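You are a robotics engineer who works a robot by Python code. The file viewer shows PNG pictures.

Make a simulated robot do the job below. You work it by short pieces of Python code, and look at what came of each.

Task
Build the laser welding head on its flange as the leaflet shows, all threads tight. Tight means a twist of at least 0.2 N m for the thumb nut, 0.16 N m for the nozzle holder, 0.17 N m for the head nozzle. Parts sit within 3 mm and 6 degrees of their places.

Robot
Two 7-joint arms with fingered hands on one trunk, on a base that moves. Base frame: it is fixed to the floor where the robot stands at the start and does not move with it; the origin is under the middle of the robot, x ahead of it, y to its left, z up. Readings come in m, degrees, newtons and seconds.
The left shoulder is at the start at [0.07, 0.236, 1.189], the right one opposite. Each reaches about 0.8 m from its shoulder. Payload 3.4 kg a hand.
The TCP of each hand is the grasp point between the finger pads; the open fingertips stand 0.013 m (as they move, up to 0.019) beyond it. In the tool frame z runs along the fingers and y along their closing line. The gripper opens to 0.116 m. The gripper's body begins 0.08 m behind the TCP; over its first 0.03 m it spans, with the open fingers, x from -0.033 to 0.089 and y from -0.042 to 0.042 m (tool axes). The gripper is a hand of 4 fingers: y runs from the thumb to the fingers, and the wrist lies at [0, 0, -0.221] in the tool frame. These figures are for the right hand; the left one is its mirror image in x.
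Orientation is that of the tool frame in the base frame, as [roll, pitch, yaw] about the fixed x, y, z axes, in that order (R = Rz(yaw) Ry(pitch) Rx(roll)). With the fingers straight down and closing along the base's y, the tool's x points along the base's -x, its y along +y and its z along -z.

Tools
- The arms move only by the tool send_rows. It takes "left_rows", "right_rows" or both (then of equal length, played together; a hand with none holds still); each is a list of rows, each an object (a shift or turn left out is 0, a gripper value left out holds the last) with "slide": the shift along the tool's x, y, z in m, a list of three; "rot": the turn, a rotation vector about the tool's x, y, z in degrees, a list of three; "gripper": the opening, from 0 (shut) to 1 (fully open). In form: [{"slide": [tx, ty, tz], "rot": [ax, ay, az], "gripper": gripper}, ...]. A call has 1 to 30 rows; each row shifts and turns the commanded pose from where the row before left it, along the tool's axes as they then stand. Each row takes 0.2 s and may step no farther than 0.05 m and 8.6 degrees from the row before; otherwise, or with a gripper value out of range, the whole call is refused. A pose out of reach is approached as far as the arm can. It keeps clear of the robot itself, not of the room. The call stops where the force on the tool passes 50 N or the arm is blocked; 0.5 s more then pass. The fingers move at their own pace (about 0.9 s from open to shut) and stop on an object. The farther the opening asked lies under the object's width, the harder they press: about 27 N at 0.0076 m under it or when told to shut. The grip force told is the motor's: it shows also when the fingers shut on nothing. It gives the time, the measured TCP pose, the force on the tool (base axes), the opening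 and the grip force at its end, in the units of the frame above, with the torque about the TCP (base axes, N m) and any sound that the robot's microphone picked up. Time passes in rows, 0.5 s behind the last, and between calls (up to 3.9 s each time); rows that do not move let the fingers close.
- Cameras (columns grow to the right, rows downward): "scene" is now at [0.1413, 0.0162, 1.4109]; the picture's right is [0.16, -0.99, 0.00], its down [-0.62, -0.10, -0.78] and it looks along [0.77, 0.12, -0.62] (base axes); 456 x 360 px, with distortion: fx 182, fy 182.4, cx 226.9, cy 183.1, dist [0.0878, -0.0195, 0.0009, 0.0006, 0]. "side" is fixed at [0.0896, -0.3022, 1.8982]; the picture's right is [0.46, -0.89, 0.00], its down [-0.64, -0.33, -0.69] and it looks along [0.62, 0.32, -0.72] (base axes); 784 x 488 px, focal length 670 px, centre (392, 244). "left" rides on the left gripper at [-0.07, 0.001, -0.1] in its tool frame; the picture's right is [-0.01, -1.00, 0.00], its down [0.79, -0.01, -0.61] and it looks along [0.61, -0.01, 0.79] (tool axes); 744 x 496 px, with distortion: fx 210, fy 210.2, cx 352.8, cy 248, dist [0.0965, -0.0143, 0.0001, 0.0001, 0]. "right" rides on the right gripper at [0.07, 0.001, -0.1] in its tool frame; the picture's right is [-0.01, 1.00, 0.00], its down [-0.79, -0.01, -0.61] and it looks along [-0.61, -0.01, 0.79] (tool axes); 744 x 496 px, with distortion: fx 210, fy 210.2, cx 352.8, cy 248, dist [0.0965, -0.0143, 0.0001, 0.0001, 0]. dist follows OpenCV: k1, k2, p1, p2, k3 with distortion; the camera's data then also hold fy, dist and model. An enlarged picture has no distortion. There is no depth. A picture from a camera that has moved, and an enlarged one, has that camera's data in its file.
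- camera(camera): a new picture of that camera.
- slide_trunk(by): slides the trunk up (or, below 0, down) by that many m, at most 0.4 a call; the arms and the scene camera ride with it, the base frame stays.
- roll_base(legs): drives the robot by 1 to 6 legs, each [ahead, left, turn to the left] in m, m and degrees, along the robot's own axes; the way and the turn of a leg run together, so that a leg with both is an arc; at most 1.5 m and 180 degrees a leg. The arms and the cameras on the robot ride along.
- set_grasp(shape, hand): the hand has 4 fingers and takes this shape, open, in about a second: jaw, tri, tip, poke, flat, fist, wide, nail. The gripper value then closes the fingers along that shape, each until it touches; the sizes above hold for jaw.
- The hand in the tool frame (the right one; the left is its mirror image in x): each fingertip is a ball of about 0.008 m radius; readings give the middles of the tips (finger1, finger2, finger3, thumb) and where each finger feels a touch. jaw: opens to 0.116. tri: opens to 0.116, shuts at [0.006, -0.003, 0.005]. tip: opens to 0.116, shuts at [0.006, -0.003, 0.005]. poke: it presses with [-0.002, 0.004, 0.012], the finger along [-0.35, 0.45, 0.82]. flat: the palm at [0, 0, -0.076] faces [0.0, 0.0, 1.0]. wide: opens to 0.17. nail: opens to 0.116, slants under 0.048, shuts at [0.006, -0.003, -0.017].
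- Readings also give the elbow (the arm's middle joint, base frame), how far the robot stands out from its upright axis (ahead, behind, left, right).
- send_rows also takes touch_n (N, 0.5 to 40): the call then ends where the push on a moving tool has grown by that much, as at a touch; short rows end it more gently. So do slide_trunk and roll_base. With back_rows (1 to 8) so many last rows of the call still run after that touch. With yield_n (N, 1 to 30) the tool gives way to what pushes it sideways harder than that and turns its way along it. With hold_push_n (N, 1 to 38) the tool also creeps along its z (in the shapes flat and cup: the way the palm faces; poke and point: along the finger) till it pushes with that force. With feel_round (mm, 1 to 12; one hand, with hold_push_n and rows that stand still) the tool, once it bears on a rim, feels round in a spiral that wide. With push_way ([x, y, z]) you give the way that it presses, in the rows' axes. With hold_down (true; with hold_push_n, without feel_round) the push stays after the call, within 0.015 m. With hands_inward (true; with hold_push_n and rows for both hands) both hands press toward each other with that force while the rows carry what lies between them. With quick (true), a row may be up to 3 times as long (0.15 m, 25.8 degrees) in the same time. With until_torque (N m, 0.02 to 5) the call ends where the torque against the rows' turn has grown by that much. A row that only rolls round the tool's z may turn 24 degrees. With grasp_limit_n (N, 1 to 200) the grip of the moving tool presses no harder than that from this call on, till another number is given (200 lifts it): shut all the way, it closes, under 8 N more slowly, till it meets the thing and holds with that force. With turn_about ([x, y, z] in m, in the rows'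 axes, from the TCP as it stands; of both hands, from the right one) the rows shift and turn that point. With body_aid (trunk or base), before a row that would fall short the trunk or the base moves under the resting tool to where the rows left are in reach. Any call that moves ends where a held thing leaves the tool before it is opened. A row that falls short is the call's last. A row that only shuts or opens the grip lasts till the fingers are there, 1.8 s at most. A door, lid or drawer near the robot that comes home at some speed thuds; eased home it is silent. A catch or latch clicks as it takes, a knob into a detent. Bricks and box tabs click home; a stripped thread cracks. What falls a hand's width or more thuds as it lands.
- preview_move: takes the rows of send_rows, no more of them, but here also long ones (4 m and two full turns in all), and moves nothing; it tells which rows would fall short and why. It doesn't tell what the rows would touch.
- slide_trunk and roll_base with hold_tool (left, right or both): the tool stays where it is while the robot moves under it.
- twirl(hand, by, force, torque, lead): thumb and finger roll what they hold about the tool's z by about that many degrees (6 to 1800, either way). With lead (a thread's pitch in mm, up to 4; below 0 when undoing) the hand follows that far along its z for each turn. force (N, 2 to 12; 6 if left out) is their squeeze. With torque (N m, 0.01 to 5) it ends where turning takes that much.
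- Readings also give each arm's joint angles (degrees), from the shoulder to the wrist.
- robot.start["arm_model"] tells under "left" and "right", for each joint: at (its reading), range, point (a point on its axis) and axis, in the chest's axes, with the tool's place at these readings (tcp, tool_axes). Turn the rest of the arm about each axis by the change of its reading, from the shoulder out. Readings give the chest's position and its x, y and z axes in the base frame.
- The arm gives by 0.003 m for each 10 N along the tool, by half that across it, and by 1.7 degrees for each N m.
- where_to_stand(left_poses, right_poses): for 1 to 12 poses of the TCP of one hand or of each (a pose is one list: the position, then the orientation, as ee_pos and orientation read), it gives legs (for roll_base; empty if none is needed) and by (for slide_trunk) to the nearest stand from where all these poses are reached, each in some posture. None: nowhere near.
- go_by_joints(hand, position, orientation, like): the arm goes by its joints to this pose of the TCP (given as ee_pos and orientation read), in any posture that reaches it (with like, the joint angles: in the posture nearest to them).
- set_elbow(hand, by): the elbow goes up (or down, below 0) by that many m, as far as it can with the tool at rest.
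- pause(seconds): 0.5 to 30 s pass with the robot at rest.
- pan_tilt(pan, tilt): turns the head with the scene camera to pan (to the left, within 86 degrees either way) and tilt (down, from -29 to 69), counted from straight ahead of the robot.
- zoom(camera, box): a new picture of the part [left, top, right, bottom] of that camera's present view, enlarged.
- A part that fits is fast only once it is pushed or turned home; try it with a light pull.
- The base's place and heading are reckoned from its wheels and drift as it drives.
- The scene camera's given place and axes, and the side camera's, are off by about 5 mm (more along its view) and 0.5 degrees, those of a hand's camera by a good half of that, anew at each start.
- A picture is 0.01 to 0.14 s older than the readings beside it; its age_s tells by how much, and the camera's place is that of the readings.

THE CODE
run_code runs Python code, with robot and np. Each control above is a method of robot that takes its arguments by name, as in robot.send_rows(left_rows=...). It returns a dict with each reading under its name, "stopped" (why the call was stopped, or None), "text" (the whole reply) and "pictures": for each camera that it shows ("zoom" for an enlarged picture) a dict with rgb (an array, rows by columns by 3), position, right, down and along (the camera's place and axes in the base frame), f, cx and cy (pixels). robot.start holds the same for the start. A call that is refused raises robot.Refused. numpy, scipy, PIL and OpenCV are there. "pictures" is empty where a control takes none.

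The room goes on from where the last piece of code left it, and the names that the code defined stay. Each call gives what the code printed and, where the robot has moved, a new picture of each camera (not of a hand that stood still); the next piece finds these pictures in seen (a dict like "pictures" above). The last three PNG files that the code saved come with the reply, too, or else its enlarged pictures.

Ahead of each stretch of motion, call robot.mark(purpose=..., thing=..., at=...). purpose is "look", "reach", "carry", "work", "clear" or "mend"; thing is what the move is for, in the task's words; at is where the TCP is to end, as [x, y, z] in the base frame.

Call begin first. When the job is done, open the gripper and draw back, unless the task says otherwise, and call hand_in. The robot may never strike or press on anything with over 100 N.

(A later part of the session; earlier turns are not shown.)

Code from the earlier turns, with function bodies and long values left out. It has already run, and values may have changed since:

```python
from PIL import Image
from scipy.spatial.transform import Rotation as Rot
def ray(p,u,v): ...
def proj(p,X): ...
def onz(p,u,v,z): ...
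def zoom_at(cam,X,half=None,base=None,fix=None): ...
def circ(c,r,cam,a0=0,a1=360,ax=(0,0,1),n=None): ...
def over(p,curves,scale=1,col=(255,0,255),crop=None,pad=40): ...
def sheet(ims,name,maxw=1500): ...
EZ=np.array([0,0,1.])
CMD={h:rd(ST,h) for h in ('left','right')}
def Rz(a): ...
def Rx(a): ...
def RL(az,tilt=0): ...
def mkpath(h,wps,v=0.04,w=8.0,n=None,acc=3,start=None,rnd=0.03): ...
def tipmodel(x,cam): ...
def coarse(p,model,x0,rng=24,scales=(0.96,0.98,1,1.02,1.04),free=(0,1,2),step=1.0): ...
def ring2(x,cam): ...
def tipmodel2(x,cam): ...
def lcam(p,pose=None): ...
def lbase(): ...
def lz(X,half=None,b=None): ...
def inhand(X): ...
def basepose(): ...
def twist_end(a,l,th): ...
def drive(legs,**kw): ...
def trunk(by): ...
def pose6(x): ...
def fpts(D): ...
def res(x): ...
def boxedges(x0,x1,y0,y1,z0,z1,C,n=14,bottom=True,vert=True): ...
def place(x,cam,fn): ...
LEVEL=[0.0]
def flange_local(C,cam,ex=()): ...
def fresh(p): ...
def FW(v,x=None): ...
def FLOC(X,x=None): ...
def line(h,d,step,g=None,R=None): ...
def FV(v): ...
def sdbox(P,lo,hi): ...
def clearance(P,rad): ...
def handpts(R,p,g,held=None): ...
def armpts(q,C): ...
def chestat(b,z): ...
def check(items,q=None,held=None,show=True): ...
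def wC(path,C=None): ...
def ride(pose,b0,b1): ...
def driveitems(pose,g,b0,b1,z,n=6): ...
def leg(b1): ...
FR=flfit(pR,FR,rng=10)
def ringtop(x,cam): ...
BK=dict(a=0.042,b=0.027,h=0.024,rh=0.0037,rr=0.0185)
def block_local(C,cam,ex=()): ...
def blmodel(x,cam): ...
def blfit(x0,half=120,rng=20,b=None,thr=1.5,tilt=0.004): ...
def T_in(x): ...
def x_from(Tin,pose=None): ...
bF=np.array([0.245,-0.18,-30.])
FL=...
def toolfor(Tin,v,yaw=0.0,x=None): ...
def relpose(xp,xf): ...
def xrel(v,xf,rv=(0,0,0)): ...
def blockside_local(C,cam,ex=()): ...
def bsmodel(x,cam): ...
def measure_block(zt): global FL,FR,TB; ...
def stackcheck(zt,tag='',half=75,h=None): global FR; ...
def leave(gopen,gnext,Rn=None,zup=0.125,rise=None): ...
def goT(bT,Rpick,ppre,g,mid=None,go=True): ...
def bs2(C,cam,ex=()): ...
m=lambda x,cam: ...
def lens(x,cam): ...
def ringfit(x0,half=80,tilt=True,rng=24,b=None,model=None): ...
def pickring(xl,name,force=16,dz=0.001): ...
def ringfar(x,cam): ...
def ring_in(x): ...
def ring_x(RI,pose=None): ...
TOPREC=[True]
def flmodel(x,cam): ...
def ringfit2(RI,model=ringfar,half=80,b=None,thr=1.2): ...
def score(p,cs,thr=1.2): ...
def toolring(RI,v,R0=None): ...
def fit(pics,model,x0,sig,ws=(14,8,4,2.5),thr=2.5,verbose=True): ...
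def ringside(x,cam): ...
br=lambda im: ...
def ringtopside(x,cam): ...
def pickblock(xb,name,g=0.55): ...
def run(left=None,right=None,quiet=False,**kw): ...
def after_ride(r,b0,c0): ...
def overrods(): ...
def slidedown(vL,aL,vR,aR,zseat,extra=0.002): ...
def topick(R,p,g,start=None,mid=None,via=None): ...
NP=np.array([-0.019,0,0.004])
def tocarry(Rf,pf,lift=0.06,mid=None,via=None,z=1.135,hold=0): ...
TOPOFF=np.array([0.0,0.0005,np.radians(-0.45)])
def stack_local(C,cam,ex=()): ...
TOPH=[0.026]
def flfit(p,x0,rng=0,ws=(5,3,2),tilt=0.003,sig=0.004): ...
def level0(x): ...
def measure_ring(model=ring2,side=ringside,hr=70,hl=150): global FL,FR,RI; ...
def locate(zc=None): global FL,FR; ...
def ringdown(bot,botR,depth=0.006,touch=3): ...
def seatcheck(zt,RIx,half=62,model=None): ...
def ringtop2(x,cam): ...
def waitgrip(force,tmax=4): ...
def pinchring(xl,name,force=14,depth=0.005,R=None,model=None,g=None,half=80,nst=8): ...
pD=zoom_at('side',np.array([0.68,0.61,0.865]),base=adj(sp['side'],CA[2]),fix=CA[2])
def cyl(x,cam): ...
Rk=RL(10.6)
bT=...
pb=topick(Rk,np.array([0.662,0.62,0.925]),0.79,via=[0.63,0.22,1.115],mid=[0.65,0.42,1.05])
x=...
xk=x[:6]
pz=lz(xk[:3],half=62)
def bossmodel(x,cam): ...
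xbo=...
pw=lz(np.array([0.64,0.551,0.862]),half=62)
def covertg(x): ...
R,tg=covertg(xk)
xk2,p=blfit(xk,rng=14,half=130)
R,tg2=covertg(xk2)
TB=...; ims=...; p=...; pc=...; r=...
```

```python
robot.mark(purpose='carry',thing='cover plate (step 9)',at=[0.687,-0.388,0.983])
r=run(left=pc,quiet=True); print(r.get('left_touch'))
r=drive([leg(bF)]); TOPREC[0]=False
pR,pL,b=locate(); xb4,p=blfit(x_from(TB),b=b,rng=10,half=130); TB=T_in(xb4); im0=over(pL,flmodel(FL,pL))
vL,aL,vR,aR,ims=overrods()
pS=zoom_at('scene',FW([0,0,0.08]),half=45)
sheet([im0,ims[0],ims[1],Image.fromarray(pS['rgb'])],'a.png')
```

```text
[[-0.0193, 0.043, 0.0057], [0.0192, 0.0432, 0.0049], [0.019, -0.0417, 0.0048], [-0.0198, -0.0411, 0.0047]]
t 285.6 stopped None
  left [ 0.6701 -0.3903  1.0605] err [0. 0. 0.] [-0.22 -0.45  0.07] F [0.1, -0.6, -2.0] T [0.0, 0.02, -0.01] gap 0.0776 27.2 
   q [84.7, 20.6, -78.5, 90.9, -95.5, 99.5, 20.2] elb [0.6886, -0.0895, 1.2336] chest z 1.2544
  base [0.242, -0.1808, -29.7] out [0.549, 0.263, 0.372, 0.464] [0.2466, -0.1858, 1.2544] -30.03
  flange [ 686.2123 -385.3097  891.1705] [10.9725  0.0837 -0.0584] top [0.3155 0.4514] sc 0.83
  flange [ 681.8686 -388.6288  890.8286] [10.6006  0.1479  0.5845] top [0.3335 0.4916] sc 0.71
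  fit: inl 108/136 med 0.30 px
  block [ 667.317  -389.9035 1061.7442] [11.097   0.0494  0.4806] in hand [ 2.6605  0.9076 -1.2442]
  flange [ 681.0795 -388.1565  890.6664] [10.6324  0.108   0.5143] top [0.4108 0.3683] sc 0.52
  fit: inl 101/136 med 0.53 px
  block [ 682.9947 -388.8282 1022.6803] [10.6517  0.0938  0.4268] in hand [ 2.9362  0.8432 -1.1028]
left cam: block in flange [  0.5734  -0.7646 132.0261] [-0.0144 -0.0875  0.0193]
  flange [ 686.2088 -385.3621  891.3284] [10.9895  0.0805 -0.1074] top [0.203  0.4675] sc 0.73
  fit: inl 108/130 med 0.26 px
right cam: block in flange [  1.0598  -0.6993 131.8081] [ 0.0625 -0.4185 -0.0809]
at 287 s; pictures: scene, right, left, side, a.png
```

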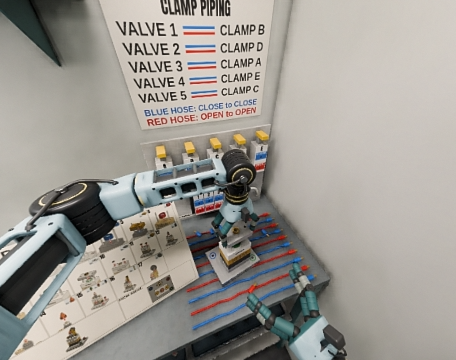

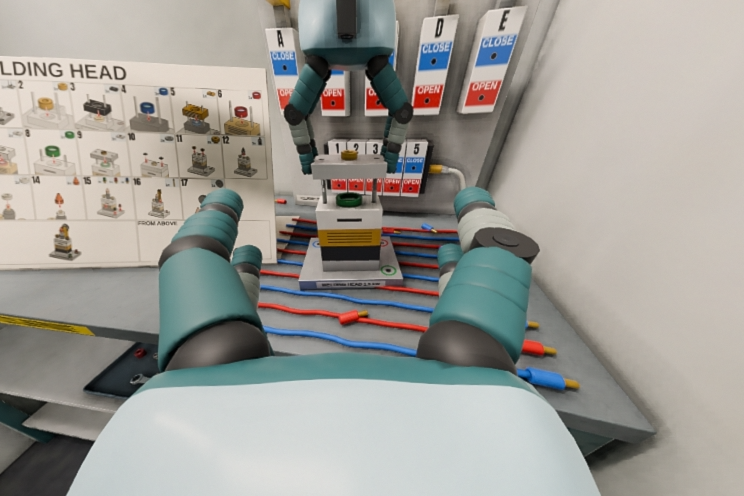

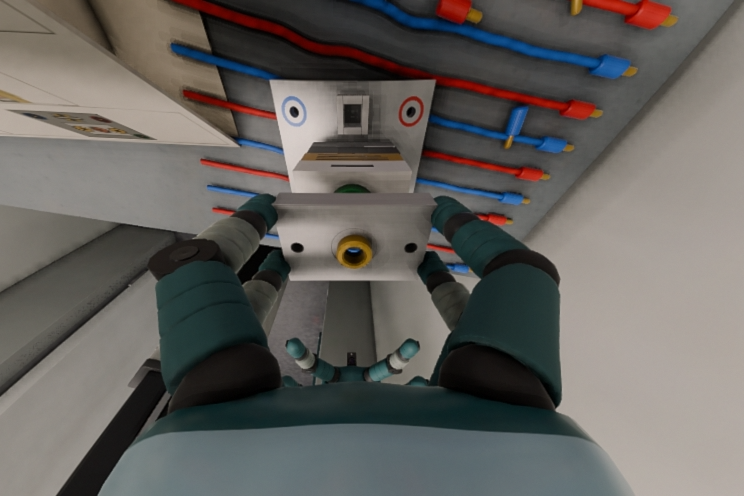

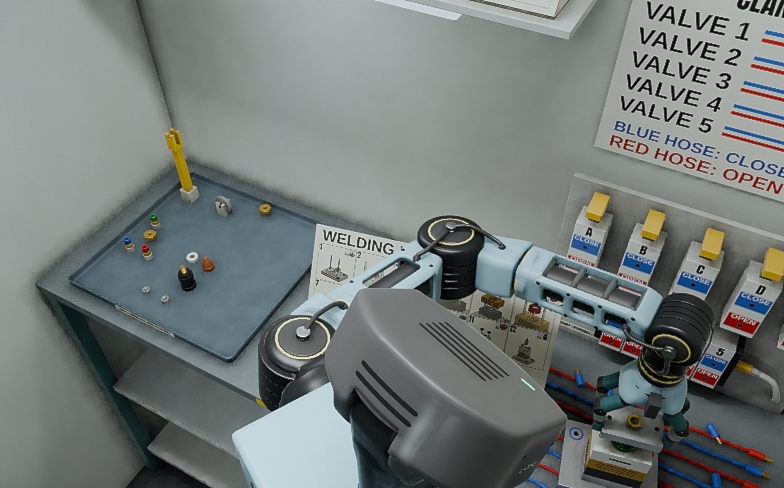

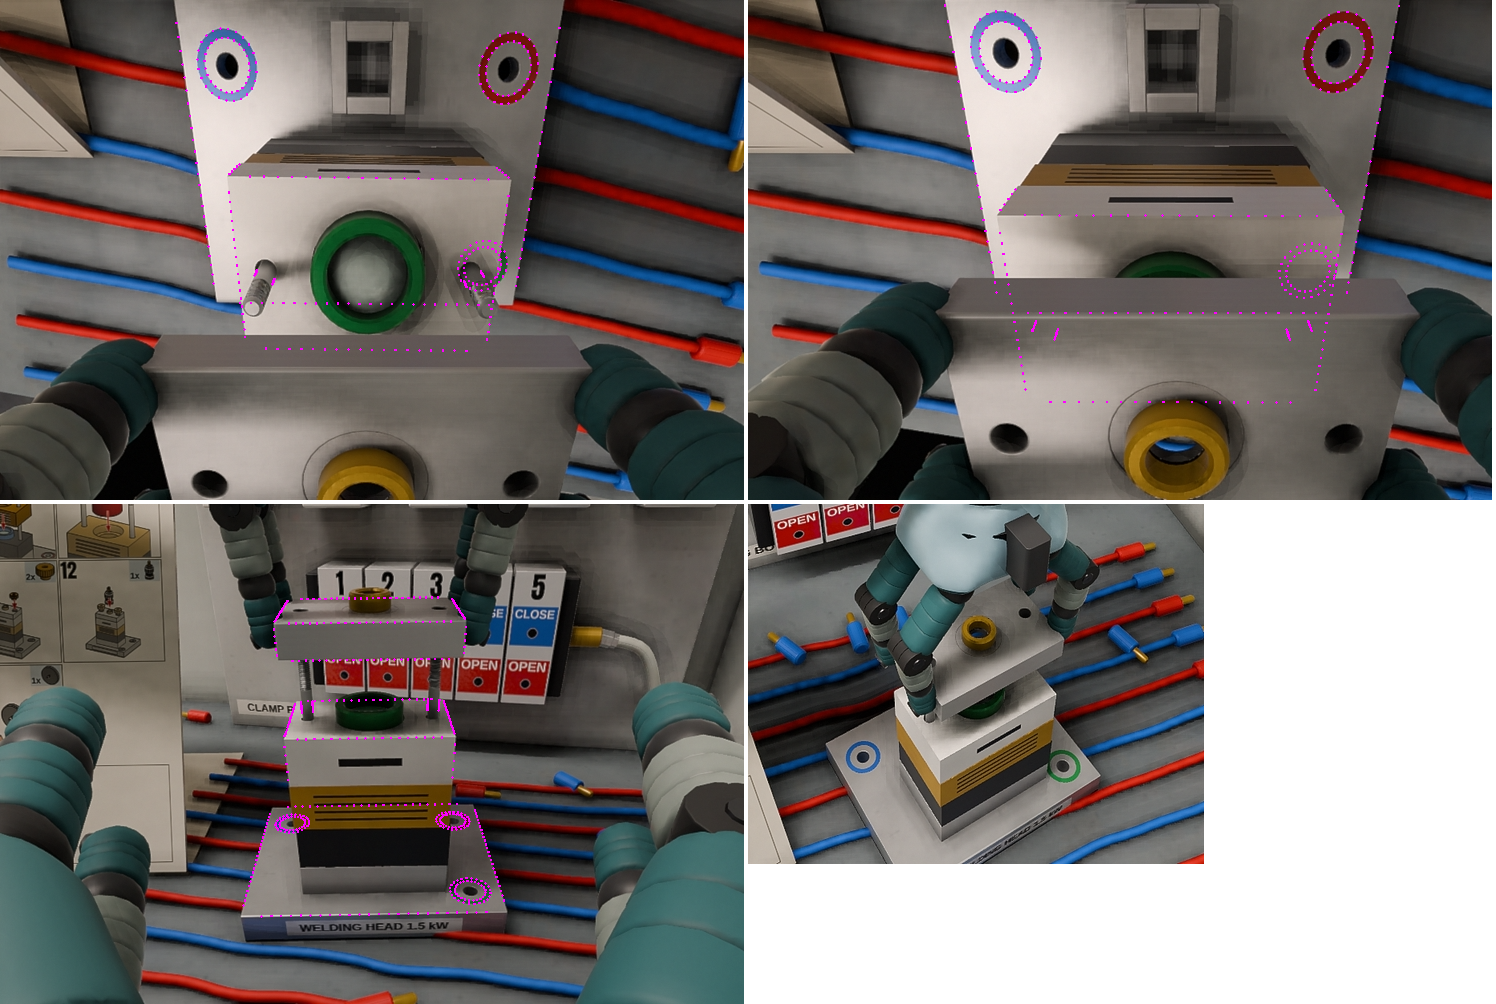

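```python
vv=vL.copy(); vv[0]=0.5; vv[1]=-0.75; v2=vv.copy()
r,zt=slidedown(vv,aL,v2,aR,0.094)
pZ=zoom_at('right',FW([0,0,0.055],FR),half=100); F2=flfit(pZ,FR,rng=6)
x=fit([fresh(pZ)],bsmodel,xrel([0,0,0.094],F2),[.0003,.002,.002,.005,.005,.005],ws=(5,3,2),thr=1.5); vv,aa=relpose(x,F2); print(vv,aa)
ims=[over(pZ,bsmodel(x,pZ),0.8)]
if abs(vv[2]-94)<0.7:
    robot.mark(purpose='clear',thing='cover plate (step 9)',at=[0.635,-0.28,1.105])
    pa=leave(0.82,0.3,RL(10.6),zup=0.115); r=run(left=pa,quiet=True)
    LEVEL[0]=0.094; TOPREC[0]=False; TOPH[0]=0.016; TOPOFF[:]=[0.0002,vv[1]/1000,np.radians(aa[2])]; ims.append(stackcheck(0.094,'cover',half=100))
    pZ=zoom_at('right',FW([0,0,0.10],FR),half=62); ims.append(Image.fromarray(pZ['rgb']))
sheet(ims,'a.png')
```

```text
t 290.7 stopped None
  left [ 0.689  -0.3881  0.9841] err [4.  0.4 2.6] [-0.12 -0.43  0.14] F [0.0, -0.7, 4.8] T [0.06, 0.04, -0.04] gap 0.0776 26.9 
   q [78.1, 21.4, -83.4, 87.6, -101.5, 91.5, 15.7] elb [0.6846, -0.0829, 1.2013] chest z 1.2545
  > left joints allow a turn about the tool's z of: [180.0, -170.0]
down 40.0, top now about 92.0
  flange [ 686.303  -385.2835  891.0947] [10.9758  0.0623 -0.1014] top [0.239  0.4304] sc 0.60
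  fit: inl 117/130 med 0.30 px
[ 0.1725 -0.2574 93.8189] [-0.0298 -0.0228 -0.05  ]
  flange [ 686.5839 -385.1505  890.9171] [10.9962  0.0423 -0.1976] top [ 0.3421 -0.0285] sc 0.79
  fit: inl 119/130 med 0.31 px
cover top in flange [ 0.8375 -0.0495 93.8886] [ 0.0731  0.0944 -0.1409]
at 295 s; pictures: scene, left, side, a.png
```

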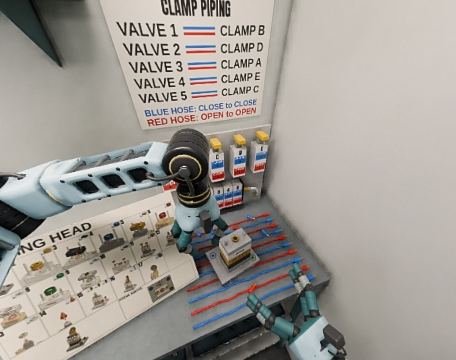

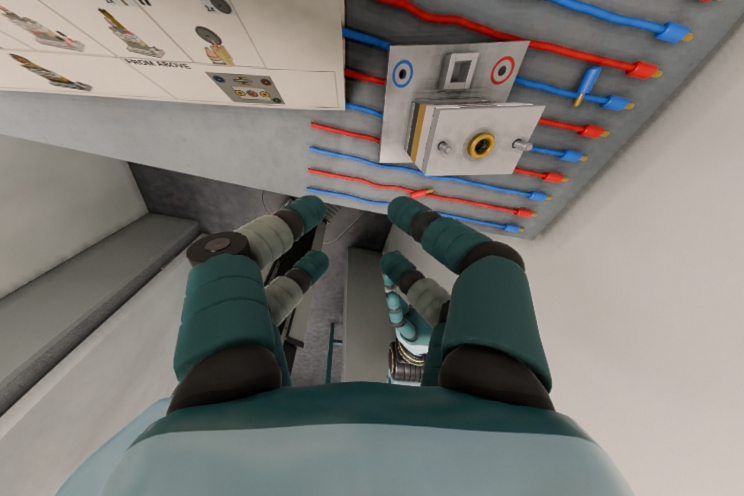

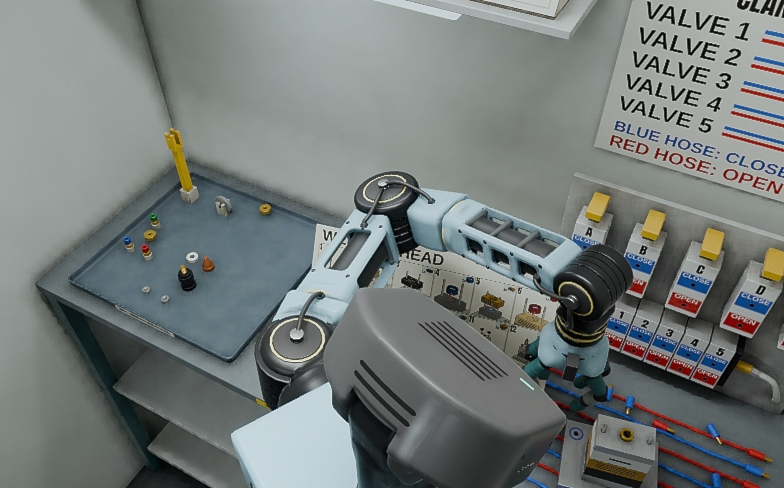

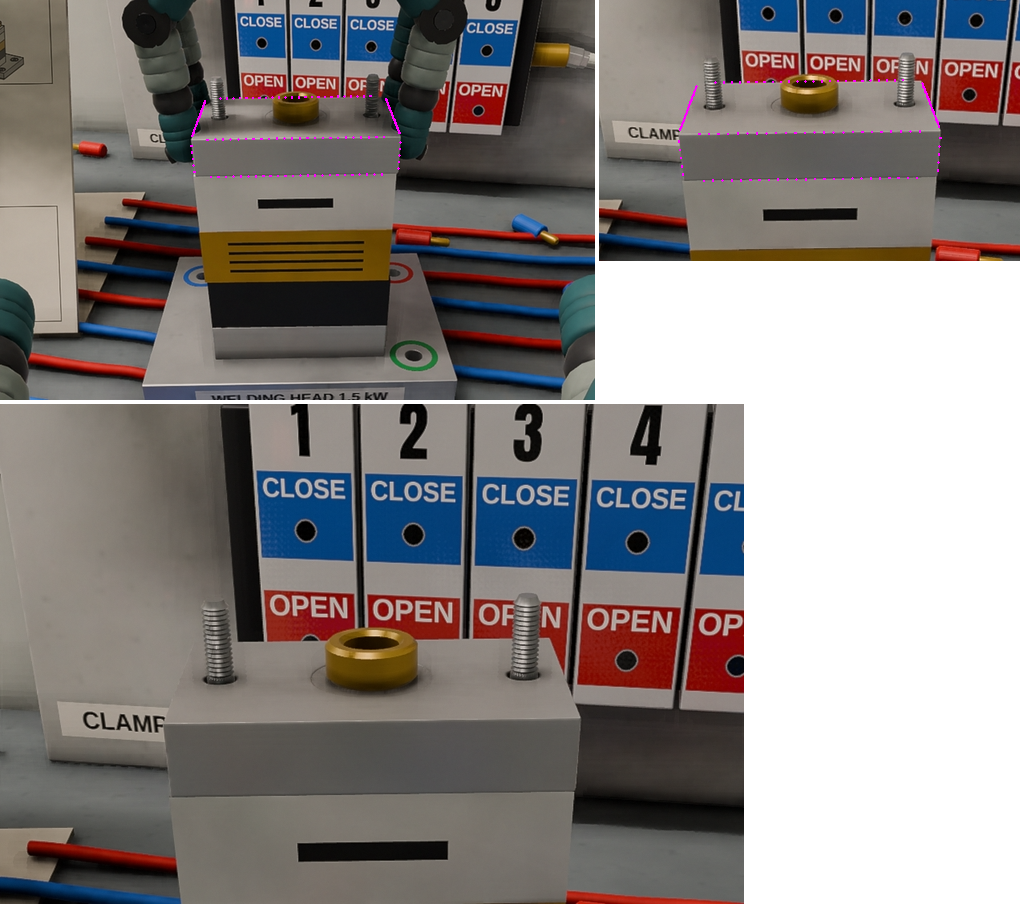

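```python
TOPOFF[:]=[0.0003,-0.0001,np.radians(-0.1)]
robot.mark(purpose='reach',thing='first washer (step 10)',at=[0.62,0.493,0.866])
bT=np.array([0.19,0.10,-30.]); check(driveitems(CMD['left'],0.3,basepose(),bT,1.25)); r=drive([leg(bT)])
Rn=RL(20); W2=np.array([0.639,0.498,0.862])
pb=topick(Rn,W2+EZ*0.03-Rn@NP,0.22,via=[0.60,0.18,1.10],mid=[0.615,0.34,1.03]); q=check(wC(pb)); r=run(left=pb)
p=lz(W2,half=62); q=zoom_at('right',W2,half=62)
sheet([Image.fromarray(p['rgb']),Image.fromarray(q['rgb'])],'a.png')
```

```text
n 6 ik err 0.0 dq 3 qmin [ 88.  40. -74. 116. -85. 104.  27.] qmax [ 88.  40. -74. 116. -85. 104.  27.] end [ 88.  40. -74. 116. -85. 104.  27.] 
   {}
t 297.4 stopped None
  left [0.586  0.0024 1.1044] err [0. 0. 0.] [-0.5  -0.6   0.07] F [-0.5, 0.9, 0.6] T [-0.02, -0.03, -0.03] gap 0.0352 0.1 
   q [88.0, 41.3, -74.4, 118.9, -85.1, 103.0, 28.7] elb [0.6428, 0.2931, 1.2536] chest z 1.2541
  base [0.1917, 0.0998, -30.0] out [0.464, 0.263, 0.464, 0.462] [0.1955, 0.0962, 1.2541] -30.07
n 18 ik err 0.0 dq 10 qmin [  78.   44. -111.  114.  -96.   60.  -54.] qmax [ 88. 133. -69. 143. -78. 103.  27.] end [  79.  127. -111.  114.  -96.   60.  -53.] 
   {'hand-bench': (0.03, 17)}
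t 302.3 stopped None
  left [0.6218 0.4887 0.8925] err [ 0.7 -2.8 -3.5] [-0.43 -0.58 -0.2 ] F [0.1, 0.2, 0.6] T [0.03, -0.02, -0.01] gap 0.0255 0.1 
   q [77.8, 127.1, -112.0, 114.2, -96.5, 57.4, -52.5] elb [0.365, 0.5412, 1.2781] chest z 1.2572
  > left joints allow a turn about the tool's z of: [120.0, -230.0]
at 302 s; pictures: scene, right, left, side, a.png
```

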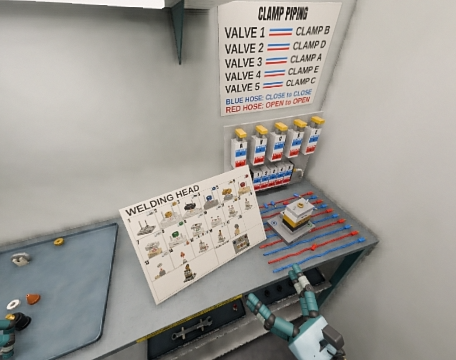

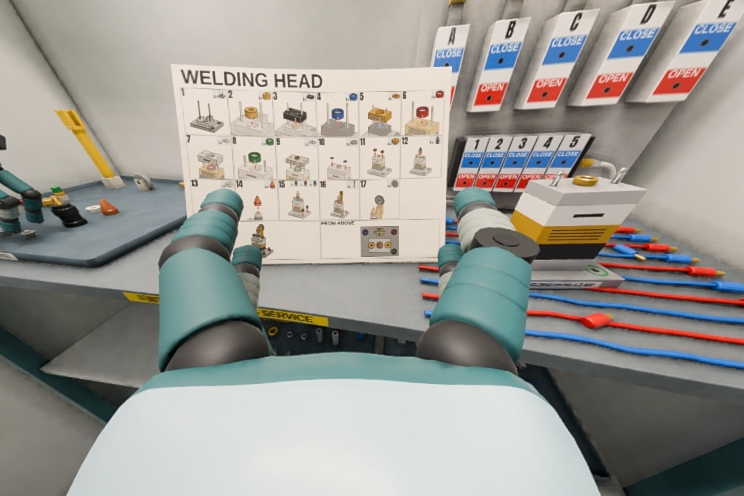

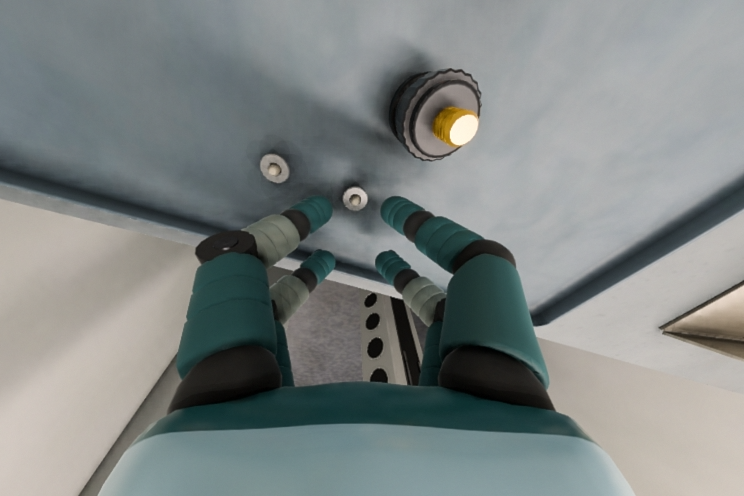

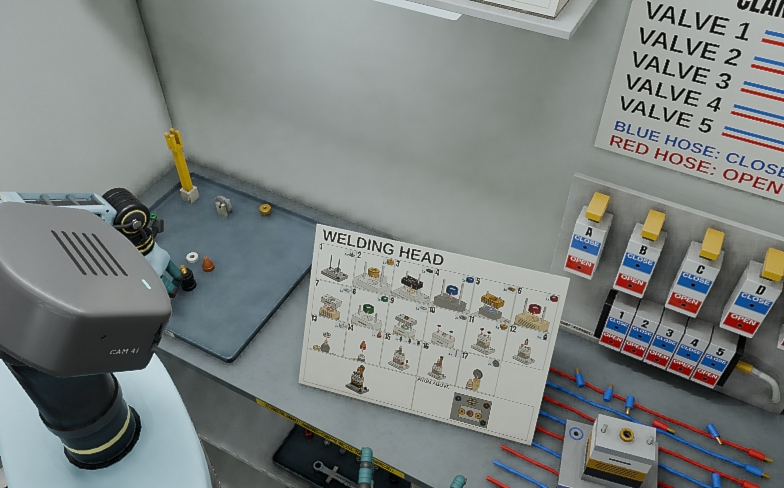

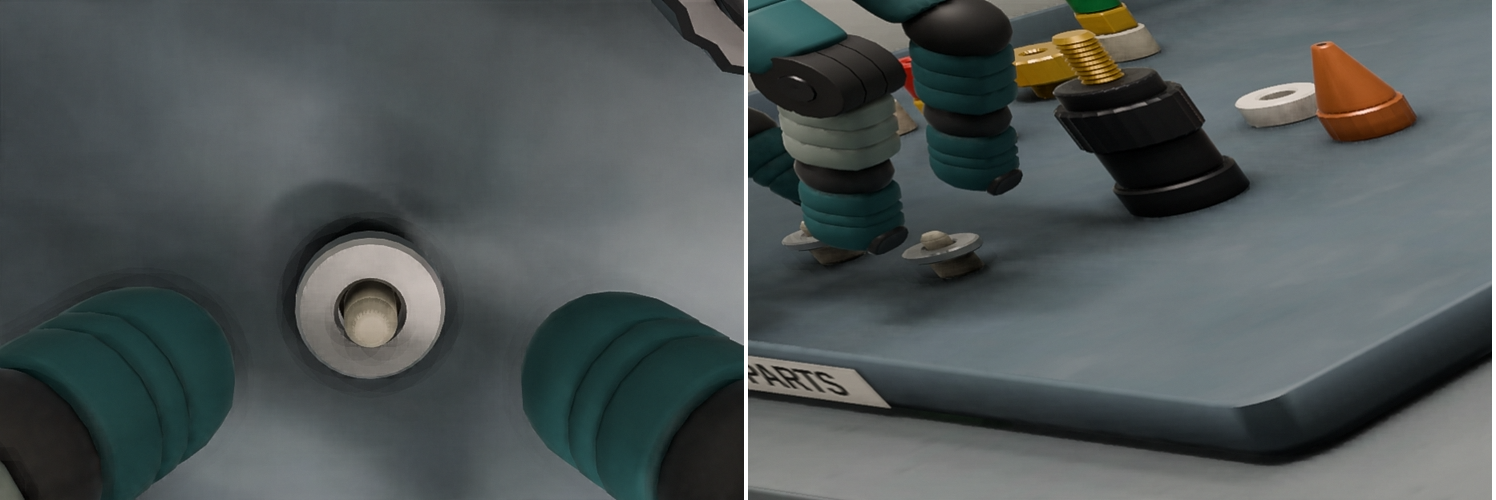

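```python
def trim(e):
    R,p=CMD['left']; CMD['left']=(Rot.from_rotvec(np.radians([e[0],e[1],0])).as_matrix()@R,p)
trim([-0.35,-0.52])
def washer(x,cam):
    c=x[:3];R,h,ri,ch=x[3:7]; ax=np.array([x[7],x[8],1.])/np.linalg.norm([x[7],x[8],1.])
    return [circ(c-ax*ch,R,cam,0,354,ax),circ(c,ri,cam,-110,110,ax,n=30),circ(c-ax*(h-ch),R,cam,-55,55,ax)]
p=lz(W2,half=62)
x0=np.r_[W2,0.008,0.002,0.0037,0.0002,0,0]; x=coarse(p,washer,x0,rng=30,scales=(0.96,0.98,1,1.02,1.04,1.06))
xw=fit([p],washer,x,[.004,.004,.004,0,.0005,.0005,0,.003,.003],ws=(5,3,2)); print(xw*1000,inhand(xw[:3])*1000)
xw1=coarse(lz(np.array([0.64,0.549,0.862]),half=62),washer,np.r_[0.64,0.549,0.862,xw[3:]],rng=30,scales=(0.96,0.98,1,1.02,1.04,1.06))
# heights in the right camera's frame: washer top vs tray floor
def wside(x,cam):
    c=x[:3];return [circ(c,0.008,cam,-80,80),circ(c,0.008,cam,100,150),circ(c,0.008,cam,210,260),circ(c-EZ*x[3],0.008,cam,-70,70),circ(c-EZ*x[4],x[5],cam,-70,70)]
Xq=onz(q,941-748,245,0.861); y=fit([q],wside,np.r_[Xq,0.002,0.009,0.0045],[.002,.002,0,.001,.002,.001],ws=(6,4,2)); print(y*1000)
sheet([over(p,washer(xw,p),2,crop=True),over(q,wside(y,q),4,crop=True,pad=60)],'a.png')
```

```text
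fit: inl 20/107 med 0.64 px
[640.1019 497.113  869.4972   8.       2.       3.8333   0.2     -0.2396   0.0551] [-19.561   -0.9754  26.639 ]
  fit: inl 78/88 med 0.33 px
[643.5567 508.6664 861.       2.1186   8.2916   5.4611]
at 302 s; pictures: a.png
```

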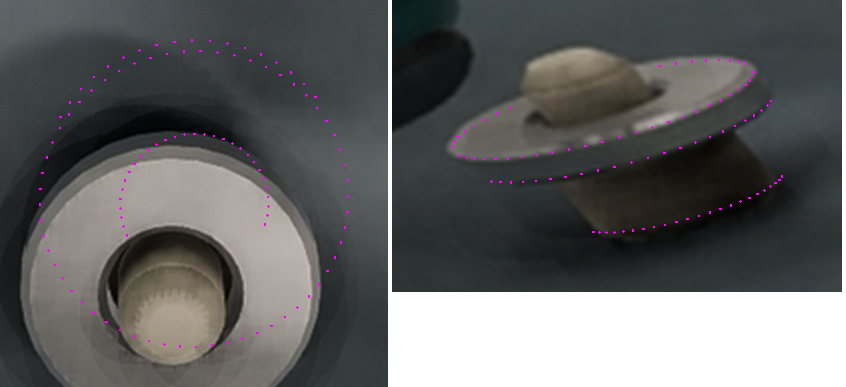

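```python
def washer(x,cam):
    c=x[:3];R,h,ri,ch=x[3:7]; ax=np.array([x[7],x[8],1.])/np.linalg.norm([x[7],x[8],1.])
    return [circ(c,R-ch,cam,0,354,ax),circ(c-ax*ch,R,cam,60,300,ax,n=30),circ(c,ri,cam,-110,110,ax,n=30),circ(c-ax*(h-ch),R,cam,-55,55,ax)]
def bypixel(p,u,v,rpx,R):
    o,d=ray(p,u,v); return o+d*(R*p['f']/rpx)/(d@p['along'])
x0=np.r_[bypixel(p,371,310,75,0.008),0.008,0.002,0.0038,0.0003,0,0]; x=coarse(p,washer,x0,rng=8,scales=(0.97,0.985,1,1.015,1.03))
xw=fit([p],washer,x,[.004,.004,.004,0,.0005,.0005,0.0002,.003,.003],ws=(3,2.5,2)); print(xw*1000,inhand(xw[:3])*1000)
sheet([over(p,washer(xw,p),2,crop=True)],'a.png')
```

```text
fit: inl 124/137 med 0.09 px
[634.8318 496.4085 868.9585   8.       1.0392   3.8691   0.4952  -0.0169   0.4351] [-14.3644   0.1696  27.1341]
at 302 s; pictures: a.png
```

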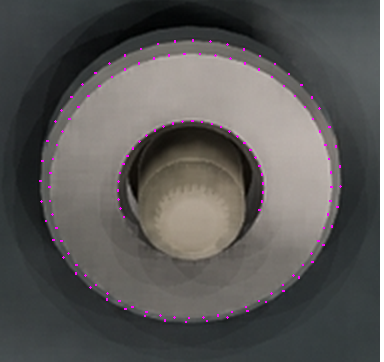

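```python
def rescale(x,cam,k):
    x=x.copy(); x[:3]=cam['position']+(x[:3]-cam['position'])*k; x[3:7]*=k; return x
xw=rescale(xw,p,8.25/8); xw[4]=0.0025; print(xw*1000)
Rn=RL(20); tg=xw[:3]-EZ*0.0005-Rn@NP
robot.mark(purpose='reach',thing='first washer (step 10)',at=[float(a) for a in tg])
pl=mkpath('left',[(Rn,tg+EZ*0.014),(Rn,tg+EZ*0.005)],v=0.005,rnd=0.004,acc=2)+[(Rn,tg+EZ*d,0.22) for d in np.arange(0.004,-0.0051,-0.001)]
r=run(left=pl,touch_n=2); print(r.get('left_touch'),(CMD['left'][1]-tg)*1000)
p=lz(xw[:3],half=62); x=coarse(p,washer,xw,rng=30,scales=(0.96,0.98,1,1.02,1.04))
def washtop(x,cam): return washer(x,cam)[:3]
xw2=fit([p],washtop,x,[.004,.004,.004,0,0,.0003,0.0002,.003,.003],ws=(3,2.5,2)); print(xw2*1000,inhand(xw2[:3])*1000)
q=zoom_at('right',W2,half=62)
sheet([over(p,washer(xw2,p)),Image.fromarray(q['rgb']).crop((0,100,400,400)).resize((660,495))],'a.png')
```

```text
[633.1979 495.7058 865.0029   8.25     2.5      3.99     0.5106  -0.0169   0.4351]
t 305.3 stopped stopped in row 13 (left hand): the force on the tool changed by as much as was asked; the commanded pose now lies on the row's line, as far along as the tool got
  left [0.6159 0.4854 0.8681] err [ 0.6 -3.8 -1.8] [-0.28 -0.1  -0.1 ] F [-0.3, 0.0, -1.1] T [0.04, 0.02, -0.02] gap 0.0255 0.1 
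   q [77.1, 124.3, -116.1, 113.1, -98.2, 53.2, -50.3] elb [0.3777, 0.5424, 1.2764] chest z 1.2571
  > left joints allow a turn about the tool's z of: [120.0, -230.0]
  > stopped in row 13 (left hand): the force on the tool changed by as much as was asked; the commanded pose now lies on the row's line, as far along as the tool got
None [0.   0.   1.35]
  fit: inl 106/119 med 0.09 px
[633.6461 497.8629 863.414    8.25     2.5      4.0079   0.5118   0.2982   0.0615] [-20.1589   1.8738   6.4389]
at 305 s; pictures: scene, left, side, a.png
```

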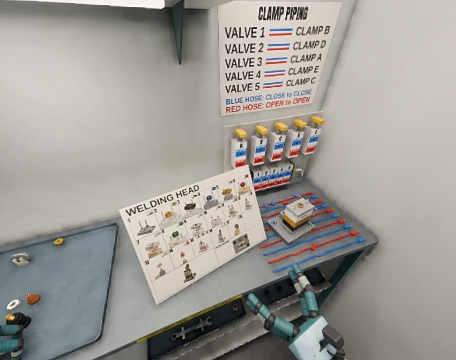

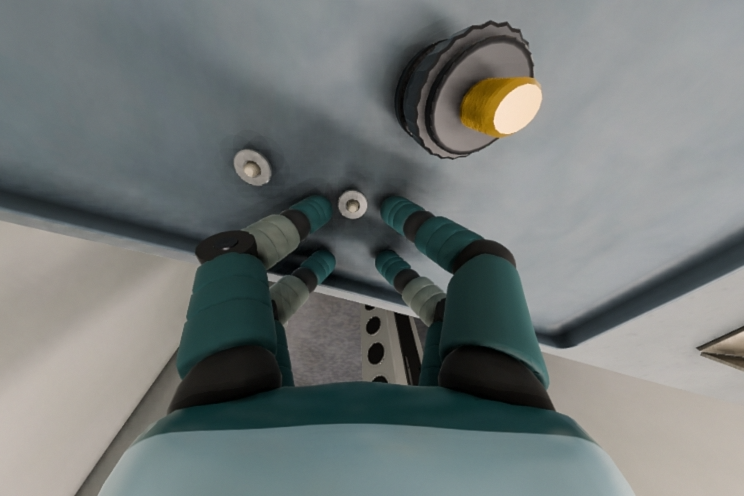

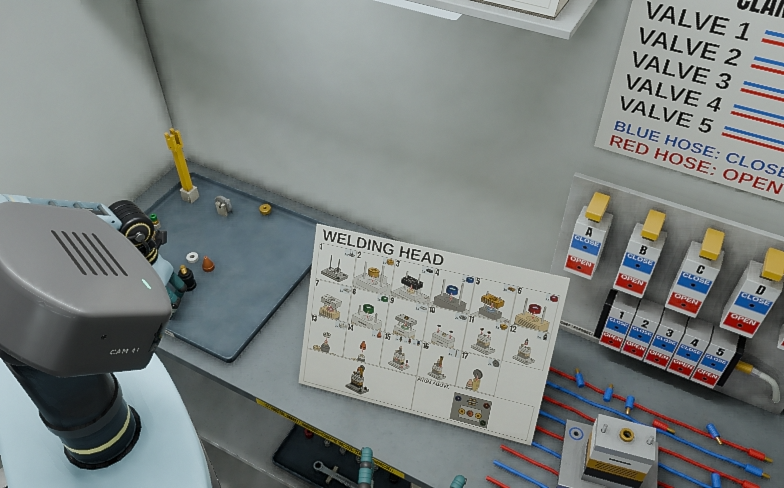

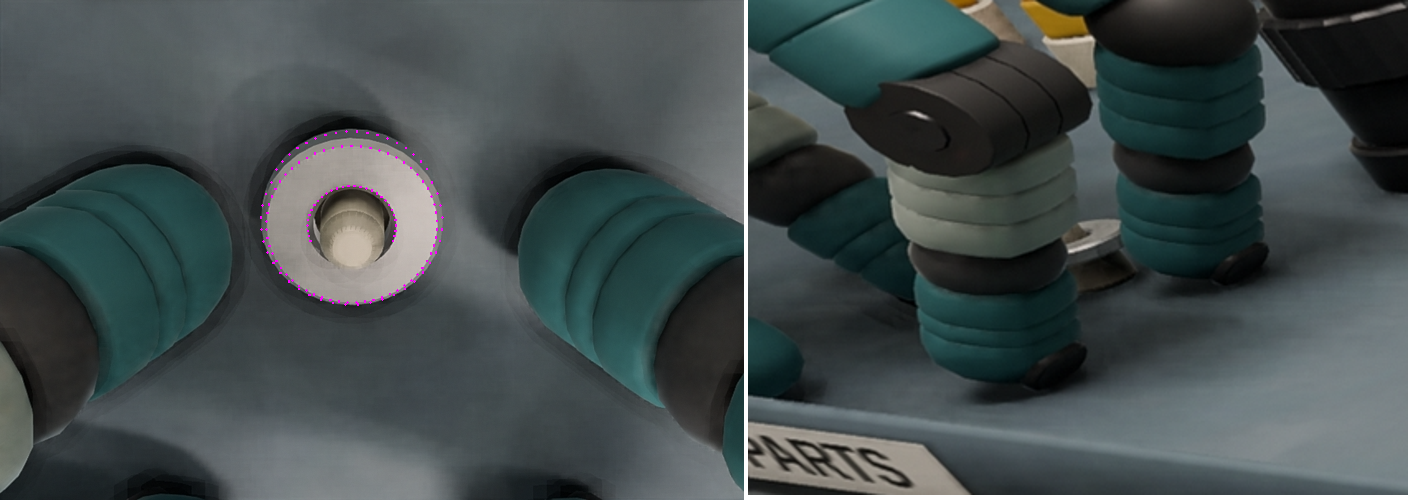

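```python
def wout(x,cam):
    c=x[:3];R,h,ri,ch=x[3:7]
    return [circ(c-EZ*ch,R,cam,80,280),circ(c-EZ*(h-ch),R,cam,-80,-45),circ(c-EZ*(h-ch),R,cam,45,80),circ(c,R-ch,cam,-60,60)]
ims=[]
for uv in ((885-440,397),(999-440,452)):
    x=np.r_[onz(pD,*uv,0.8615),0.0081,0.0025,0.004,0.0005]; x=coarse(pD,wout,x,rng=5,scales=(1,),free=(0,1),step=0.5)
    x=fit([pD],wout,x,[.002,.002,0,.001,.001,0,0],ws=(3,2,1.5)); print(x*1000); ims.append(over(pD,wout(x,pD),5,crop=True))
# the ceramic ring and the holder's stud give the floor as well
pc_=lz(np.array([0.64,0.549,0.862]),half=62); x=np.r_[bypixel(pc_,*proj(pc_,[0.635,0.549,0.863])[0],90,0.00825),xw2[3:]]
sheet(ims+[Image.fromarray(pc_['rgb'])],'a.png')
```

```text
fit: inl 49/63 med 0.20 px
[637.3515 549.2139 861.5      8.4124   1.6765   4.       0.5   ]
  fit: inl 51/63 med 0.24 px
[636.4273 499.0856 861.5      8.4083   1.7046   4.       0.5   ]
at 305 s; pictures: a.png
```

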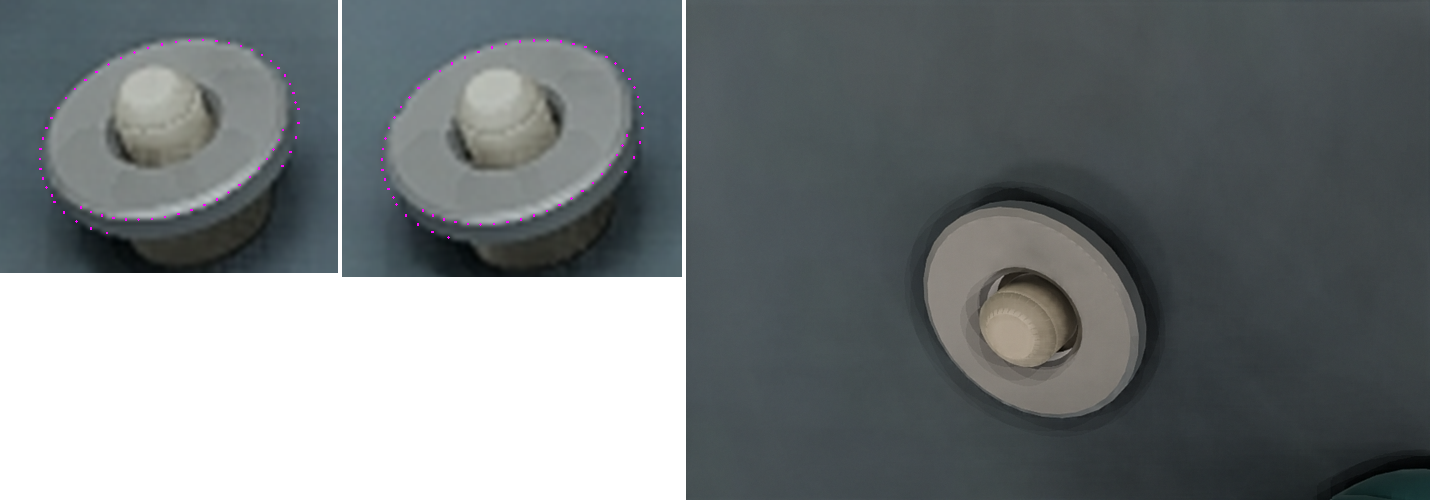

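```python
x0=np.r_[onz(pc_,1035-686,310,xw2[2]),xw2[3:]]; x=coarse(pc_,washtop,x0,rng=10,scales=(0.98,1,1.02))
x1=fit([pc_],washtop,x,[.004,.004,.004,0,0,0,0,.001,.001],ws=(3,2.5,2)); print(x1*1000)
d=np.linalg.norm(x1[:3]-xw2[:3]); k=0.05014/d; print(d,k,'R',8.25*k)
xw3=rescale(xw2,p,k); print(xw3*1000,inhand(xw3[:3])*1000)
sheet([over(pc_,washtop(x1,pc_),1,crop=True)],'a.png')
```

```text
fit: inl 104/119 med 0.12 px
[634.2968 549.5587 863.3787   8.25     2.5      4.0079   0.5118   0.3031  -0.0186]
0.05169985437906096 0.9698286504324716 R 8.00108636606789
[635.1115 498.4099 866.5983   8.0011   2.4246   3.887    0.4964   0.2982   0.0615] [-21.723    1.8866   3.2546]
at 305 s; pictures: a.png
```

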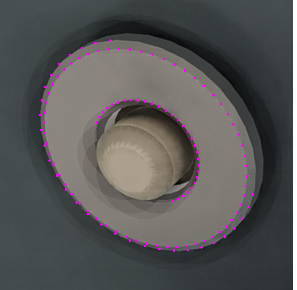

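```python
WD=np.array([0.008,0.0025,0.0039,0.0005]); xw3[3:7]=WD
R0_,p0=CMD['left']; tg=xw3[:3]-R0_@np.array([-0.019,0,0.0032])
r=run(left=[(R0_,(p0+tg)/2+EZ*0.0005,0.21),(R0_,tg+EZ*0.0002,0.2),(R0_,tg,0.2),(R0_,tg,0.0)]+[(R0_,tg,0.0)]*4,grasp_limit_n=10); waitgrip(10)
def washfit(x0,tilt=0.1,rng=16,b=None):
    p=lz(x0[:3],half=62,b=b); x=coarse(p,washmid,x0,rng=rng,scales=(0.98,0.99,1,1.01,1.02))
    x=fit([p],washmid,x,[.004,.004,.004,0,0,0,0,tilt,tilt],ws=(4,2.5,2),thr=1.5); print('  washer tilt',np.degrees(x[7:]),'in hand',inhand(x[:3])*1000); return x,p
def washmid(x,cam):
    c=x[:3];R,h,ri,ch=x[3:7]; ax=np.array([x[7],x[8],1.])/np.linalg.norm([x[7],x[8],1.])
    return [circ(c,R-ch,cam,-60,60,ax),circ(c,R-ch,cam,120,240,ax),circ(c-ax*ch,R,cam,-55,55,ax),circ(c,ri,cam,-130,130,ax,n=36)]
xw4,p=washfit(xw3)
sheet([over(p,washmid(xw4,p))],'a.png')
```

```text
t 307.5 stopped None
  left [0.6186 0.4884 0.868 ] err [ 1.3 -3.5 -1.8] [-0.32 -0.01 -0.1 ] F [-0.9, 0.2, 1.0] T [0.03, 0.01, -0.02] gap 0.01 10.4 
   q [77.2, 123.9, -116.2, 111.9, -97.5, 53.1, -51.3] elb [0.3817, 0.5391, 1.2748] chest z 1.2571
  > left joints allow a turn about the tool's z of: [120.0, -230.0]
  grip 10.4 waited 0 [[-0.0192, 0.0123, 0.0042], [0.0179, 0.0061, 0.0039], [0.0199, -0.0059, 0.0042], [-0.0187, -0.0132, 0.0036]] [[-0.0191, 0.007, 0.0044], None, None, [-0.018, -0.0073, 0.0039]]
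  fit: inl 83/94 med 0.19 px
  washer tilt [2.2877 2.6567] in hand [-18.4177  -0.4654   2.0674]
at 308 s; pictures: scene, left, side, a.png
```

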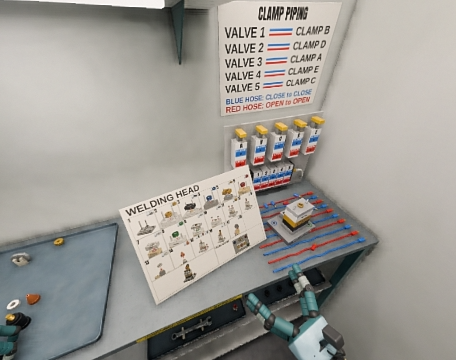

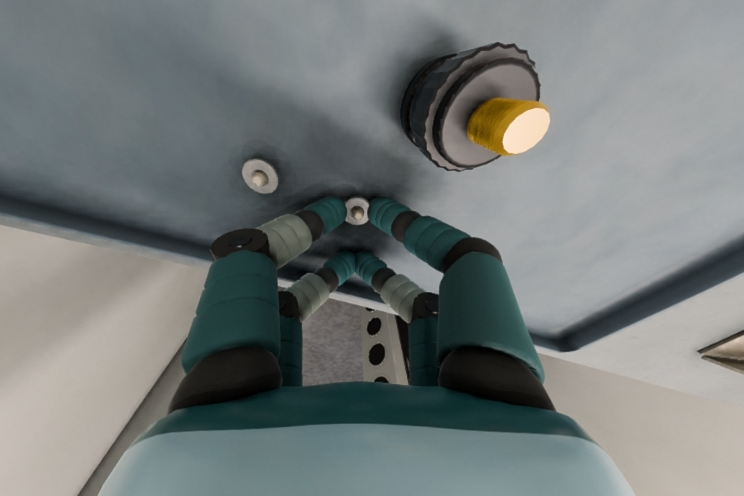

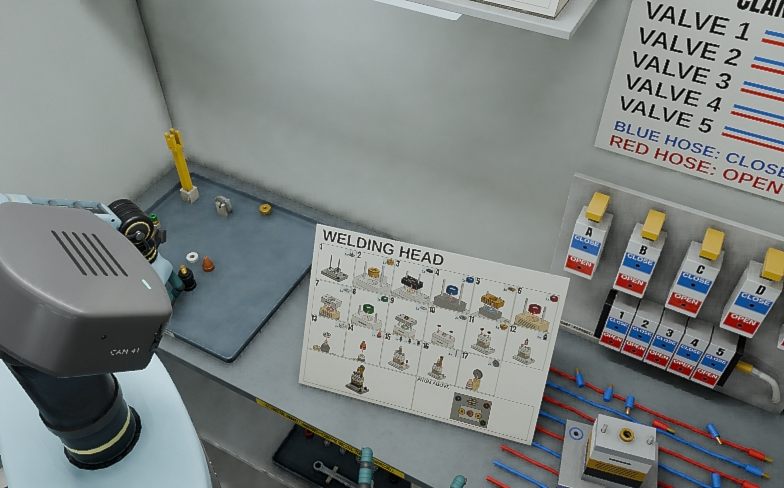

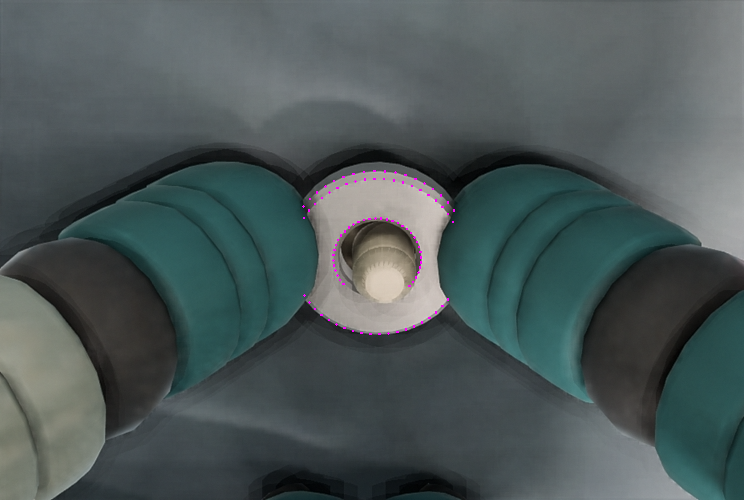

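```python
RI=ring_in(xw4)
robot.mark(purpose='carry',thing='first washer (step 10)',at=[0.665,-0.368,0.999])
R0_,p0=CMD['left']
r=run(left=[(R0_,p0+EZ*d,0.0) for d in (0.001,0.003,0.006,0.010,0.015,0.02)]); print(r['left_fingertips'],r.get('left_touch'))
xw5,p=washfit(ring_x(RI)); RI=ring_in(xw5)
sheet([over(p,washmid(xw5,p),0.8)],'a.png')
```

```text
t 309.3 stopped None
  left [0.6191 0.4884 0.8871] err [ 1.8 -3.5 -2.7] [-0.38 -0.14 -0.1 ] F [-0.1, 0.4, 0.3] T [0.0, 0.01, 0.01] gap 0.007 9.9 
   q [76.1, 126.3, -112.1, 114.2, -96.2, 56.2, -52.0] elb [0.3708, 0.542, 1.2837] chest z 1.2572
  > left joints allow a turn about the tool's z of: [120.0, -230.0]
[[-0.0192, 0.0093, 0.003], [0.0179, 0.0061, 0.0039], [0.0192, -0.0057, 0.0043], [-0.0194, -0.0094, 0.0016]] [[-0.0187, 0.0081, 0.0107], None, None, [-0.0177, -0.0039, 0.0053]]
  fit: inl 23/94 med 0.47 px
  washer tilt [-0.401   4.4688] in hand [-18.7447  -0.5469   4.6851]
at 309 s; pictures: scene, left, side, a.png
```

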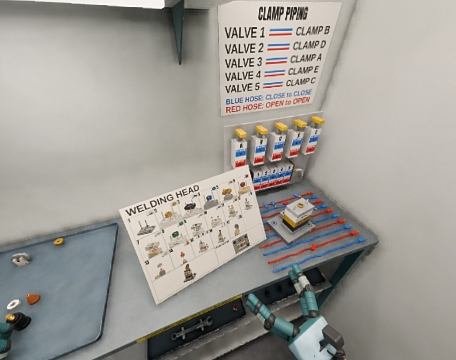

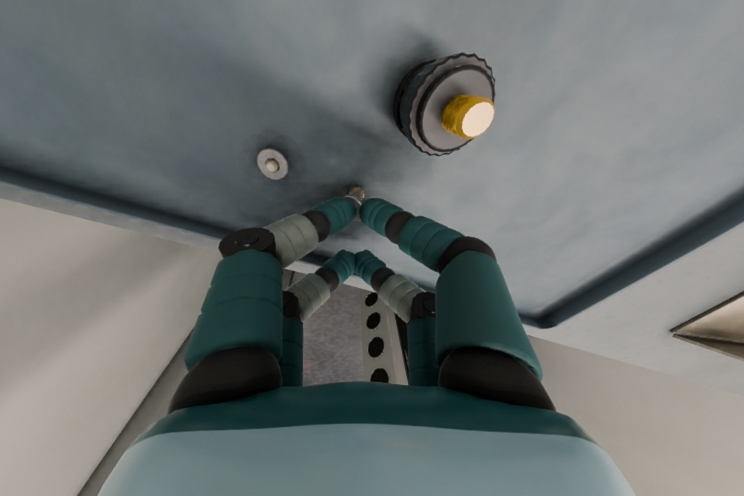

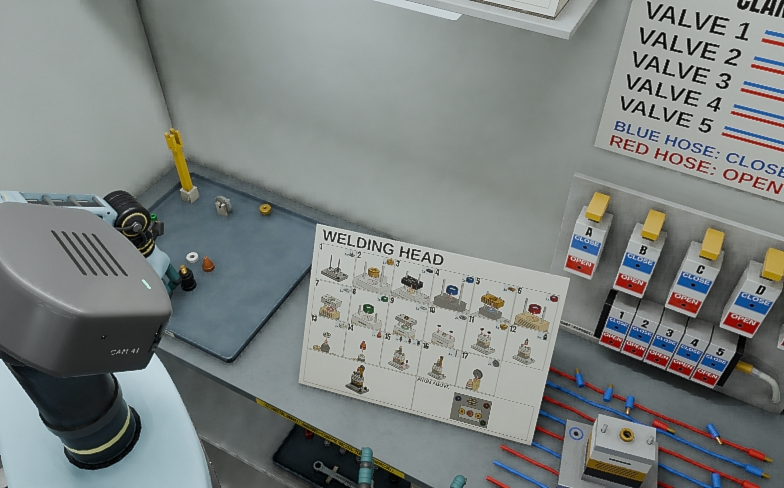

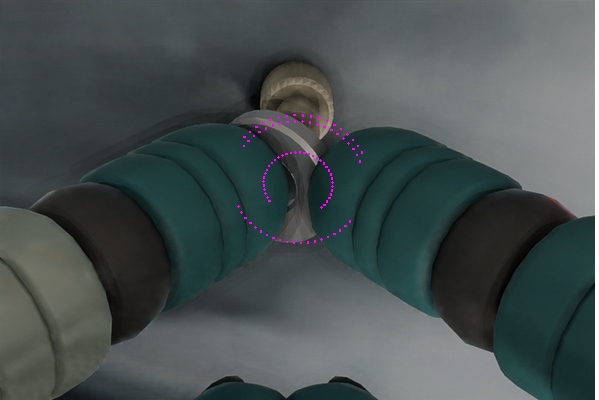

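```python
Xw=CMD['left'][1]+CMD['left'][0]@np.array([-0.019,0,0.007])
p=lz(Xw,half=62); q=zoom_at('right',Xw,half=62); s_=zoom_at('scene',Xw)
def cropat(p,X,w=110,k=3):
    u,v=proj(p,X)[0]; return Image.fromarray(p['rgb']).crop((int(u-w),int(v-w),int(u+w),int(v+w))).resize((2*w*k,2*w*k),Image.LANCZOS)
sheet([br(cropat(p,Xw,120,3)),br(cropat(q,Xw+[0.01,0.008,-0.004],120,3)),Image.fromarray(s_['rgb'])],'a.png')
```

```text
at 309 s; pictures: a.png
```

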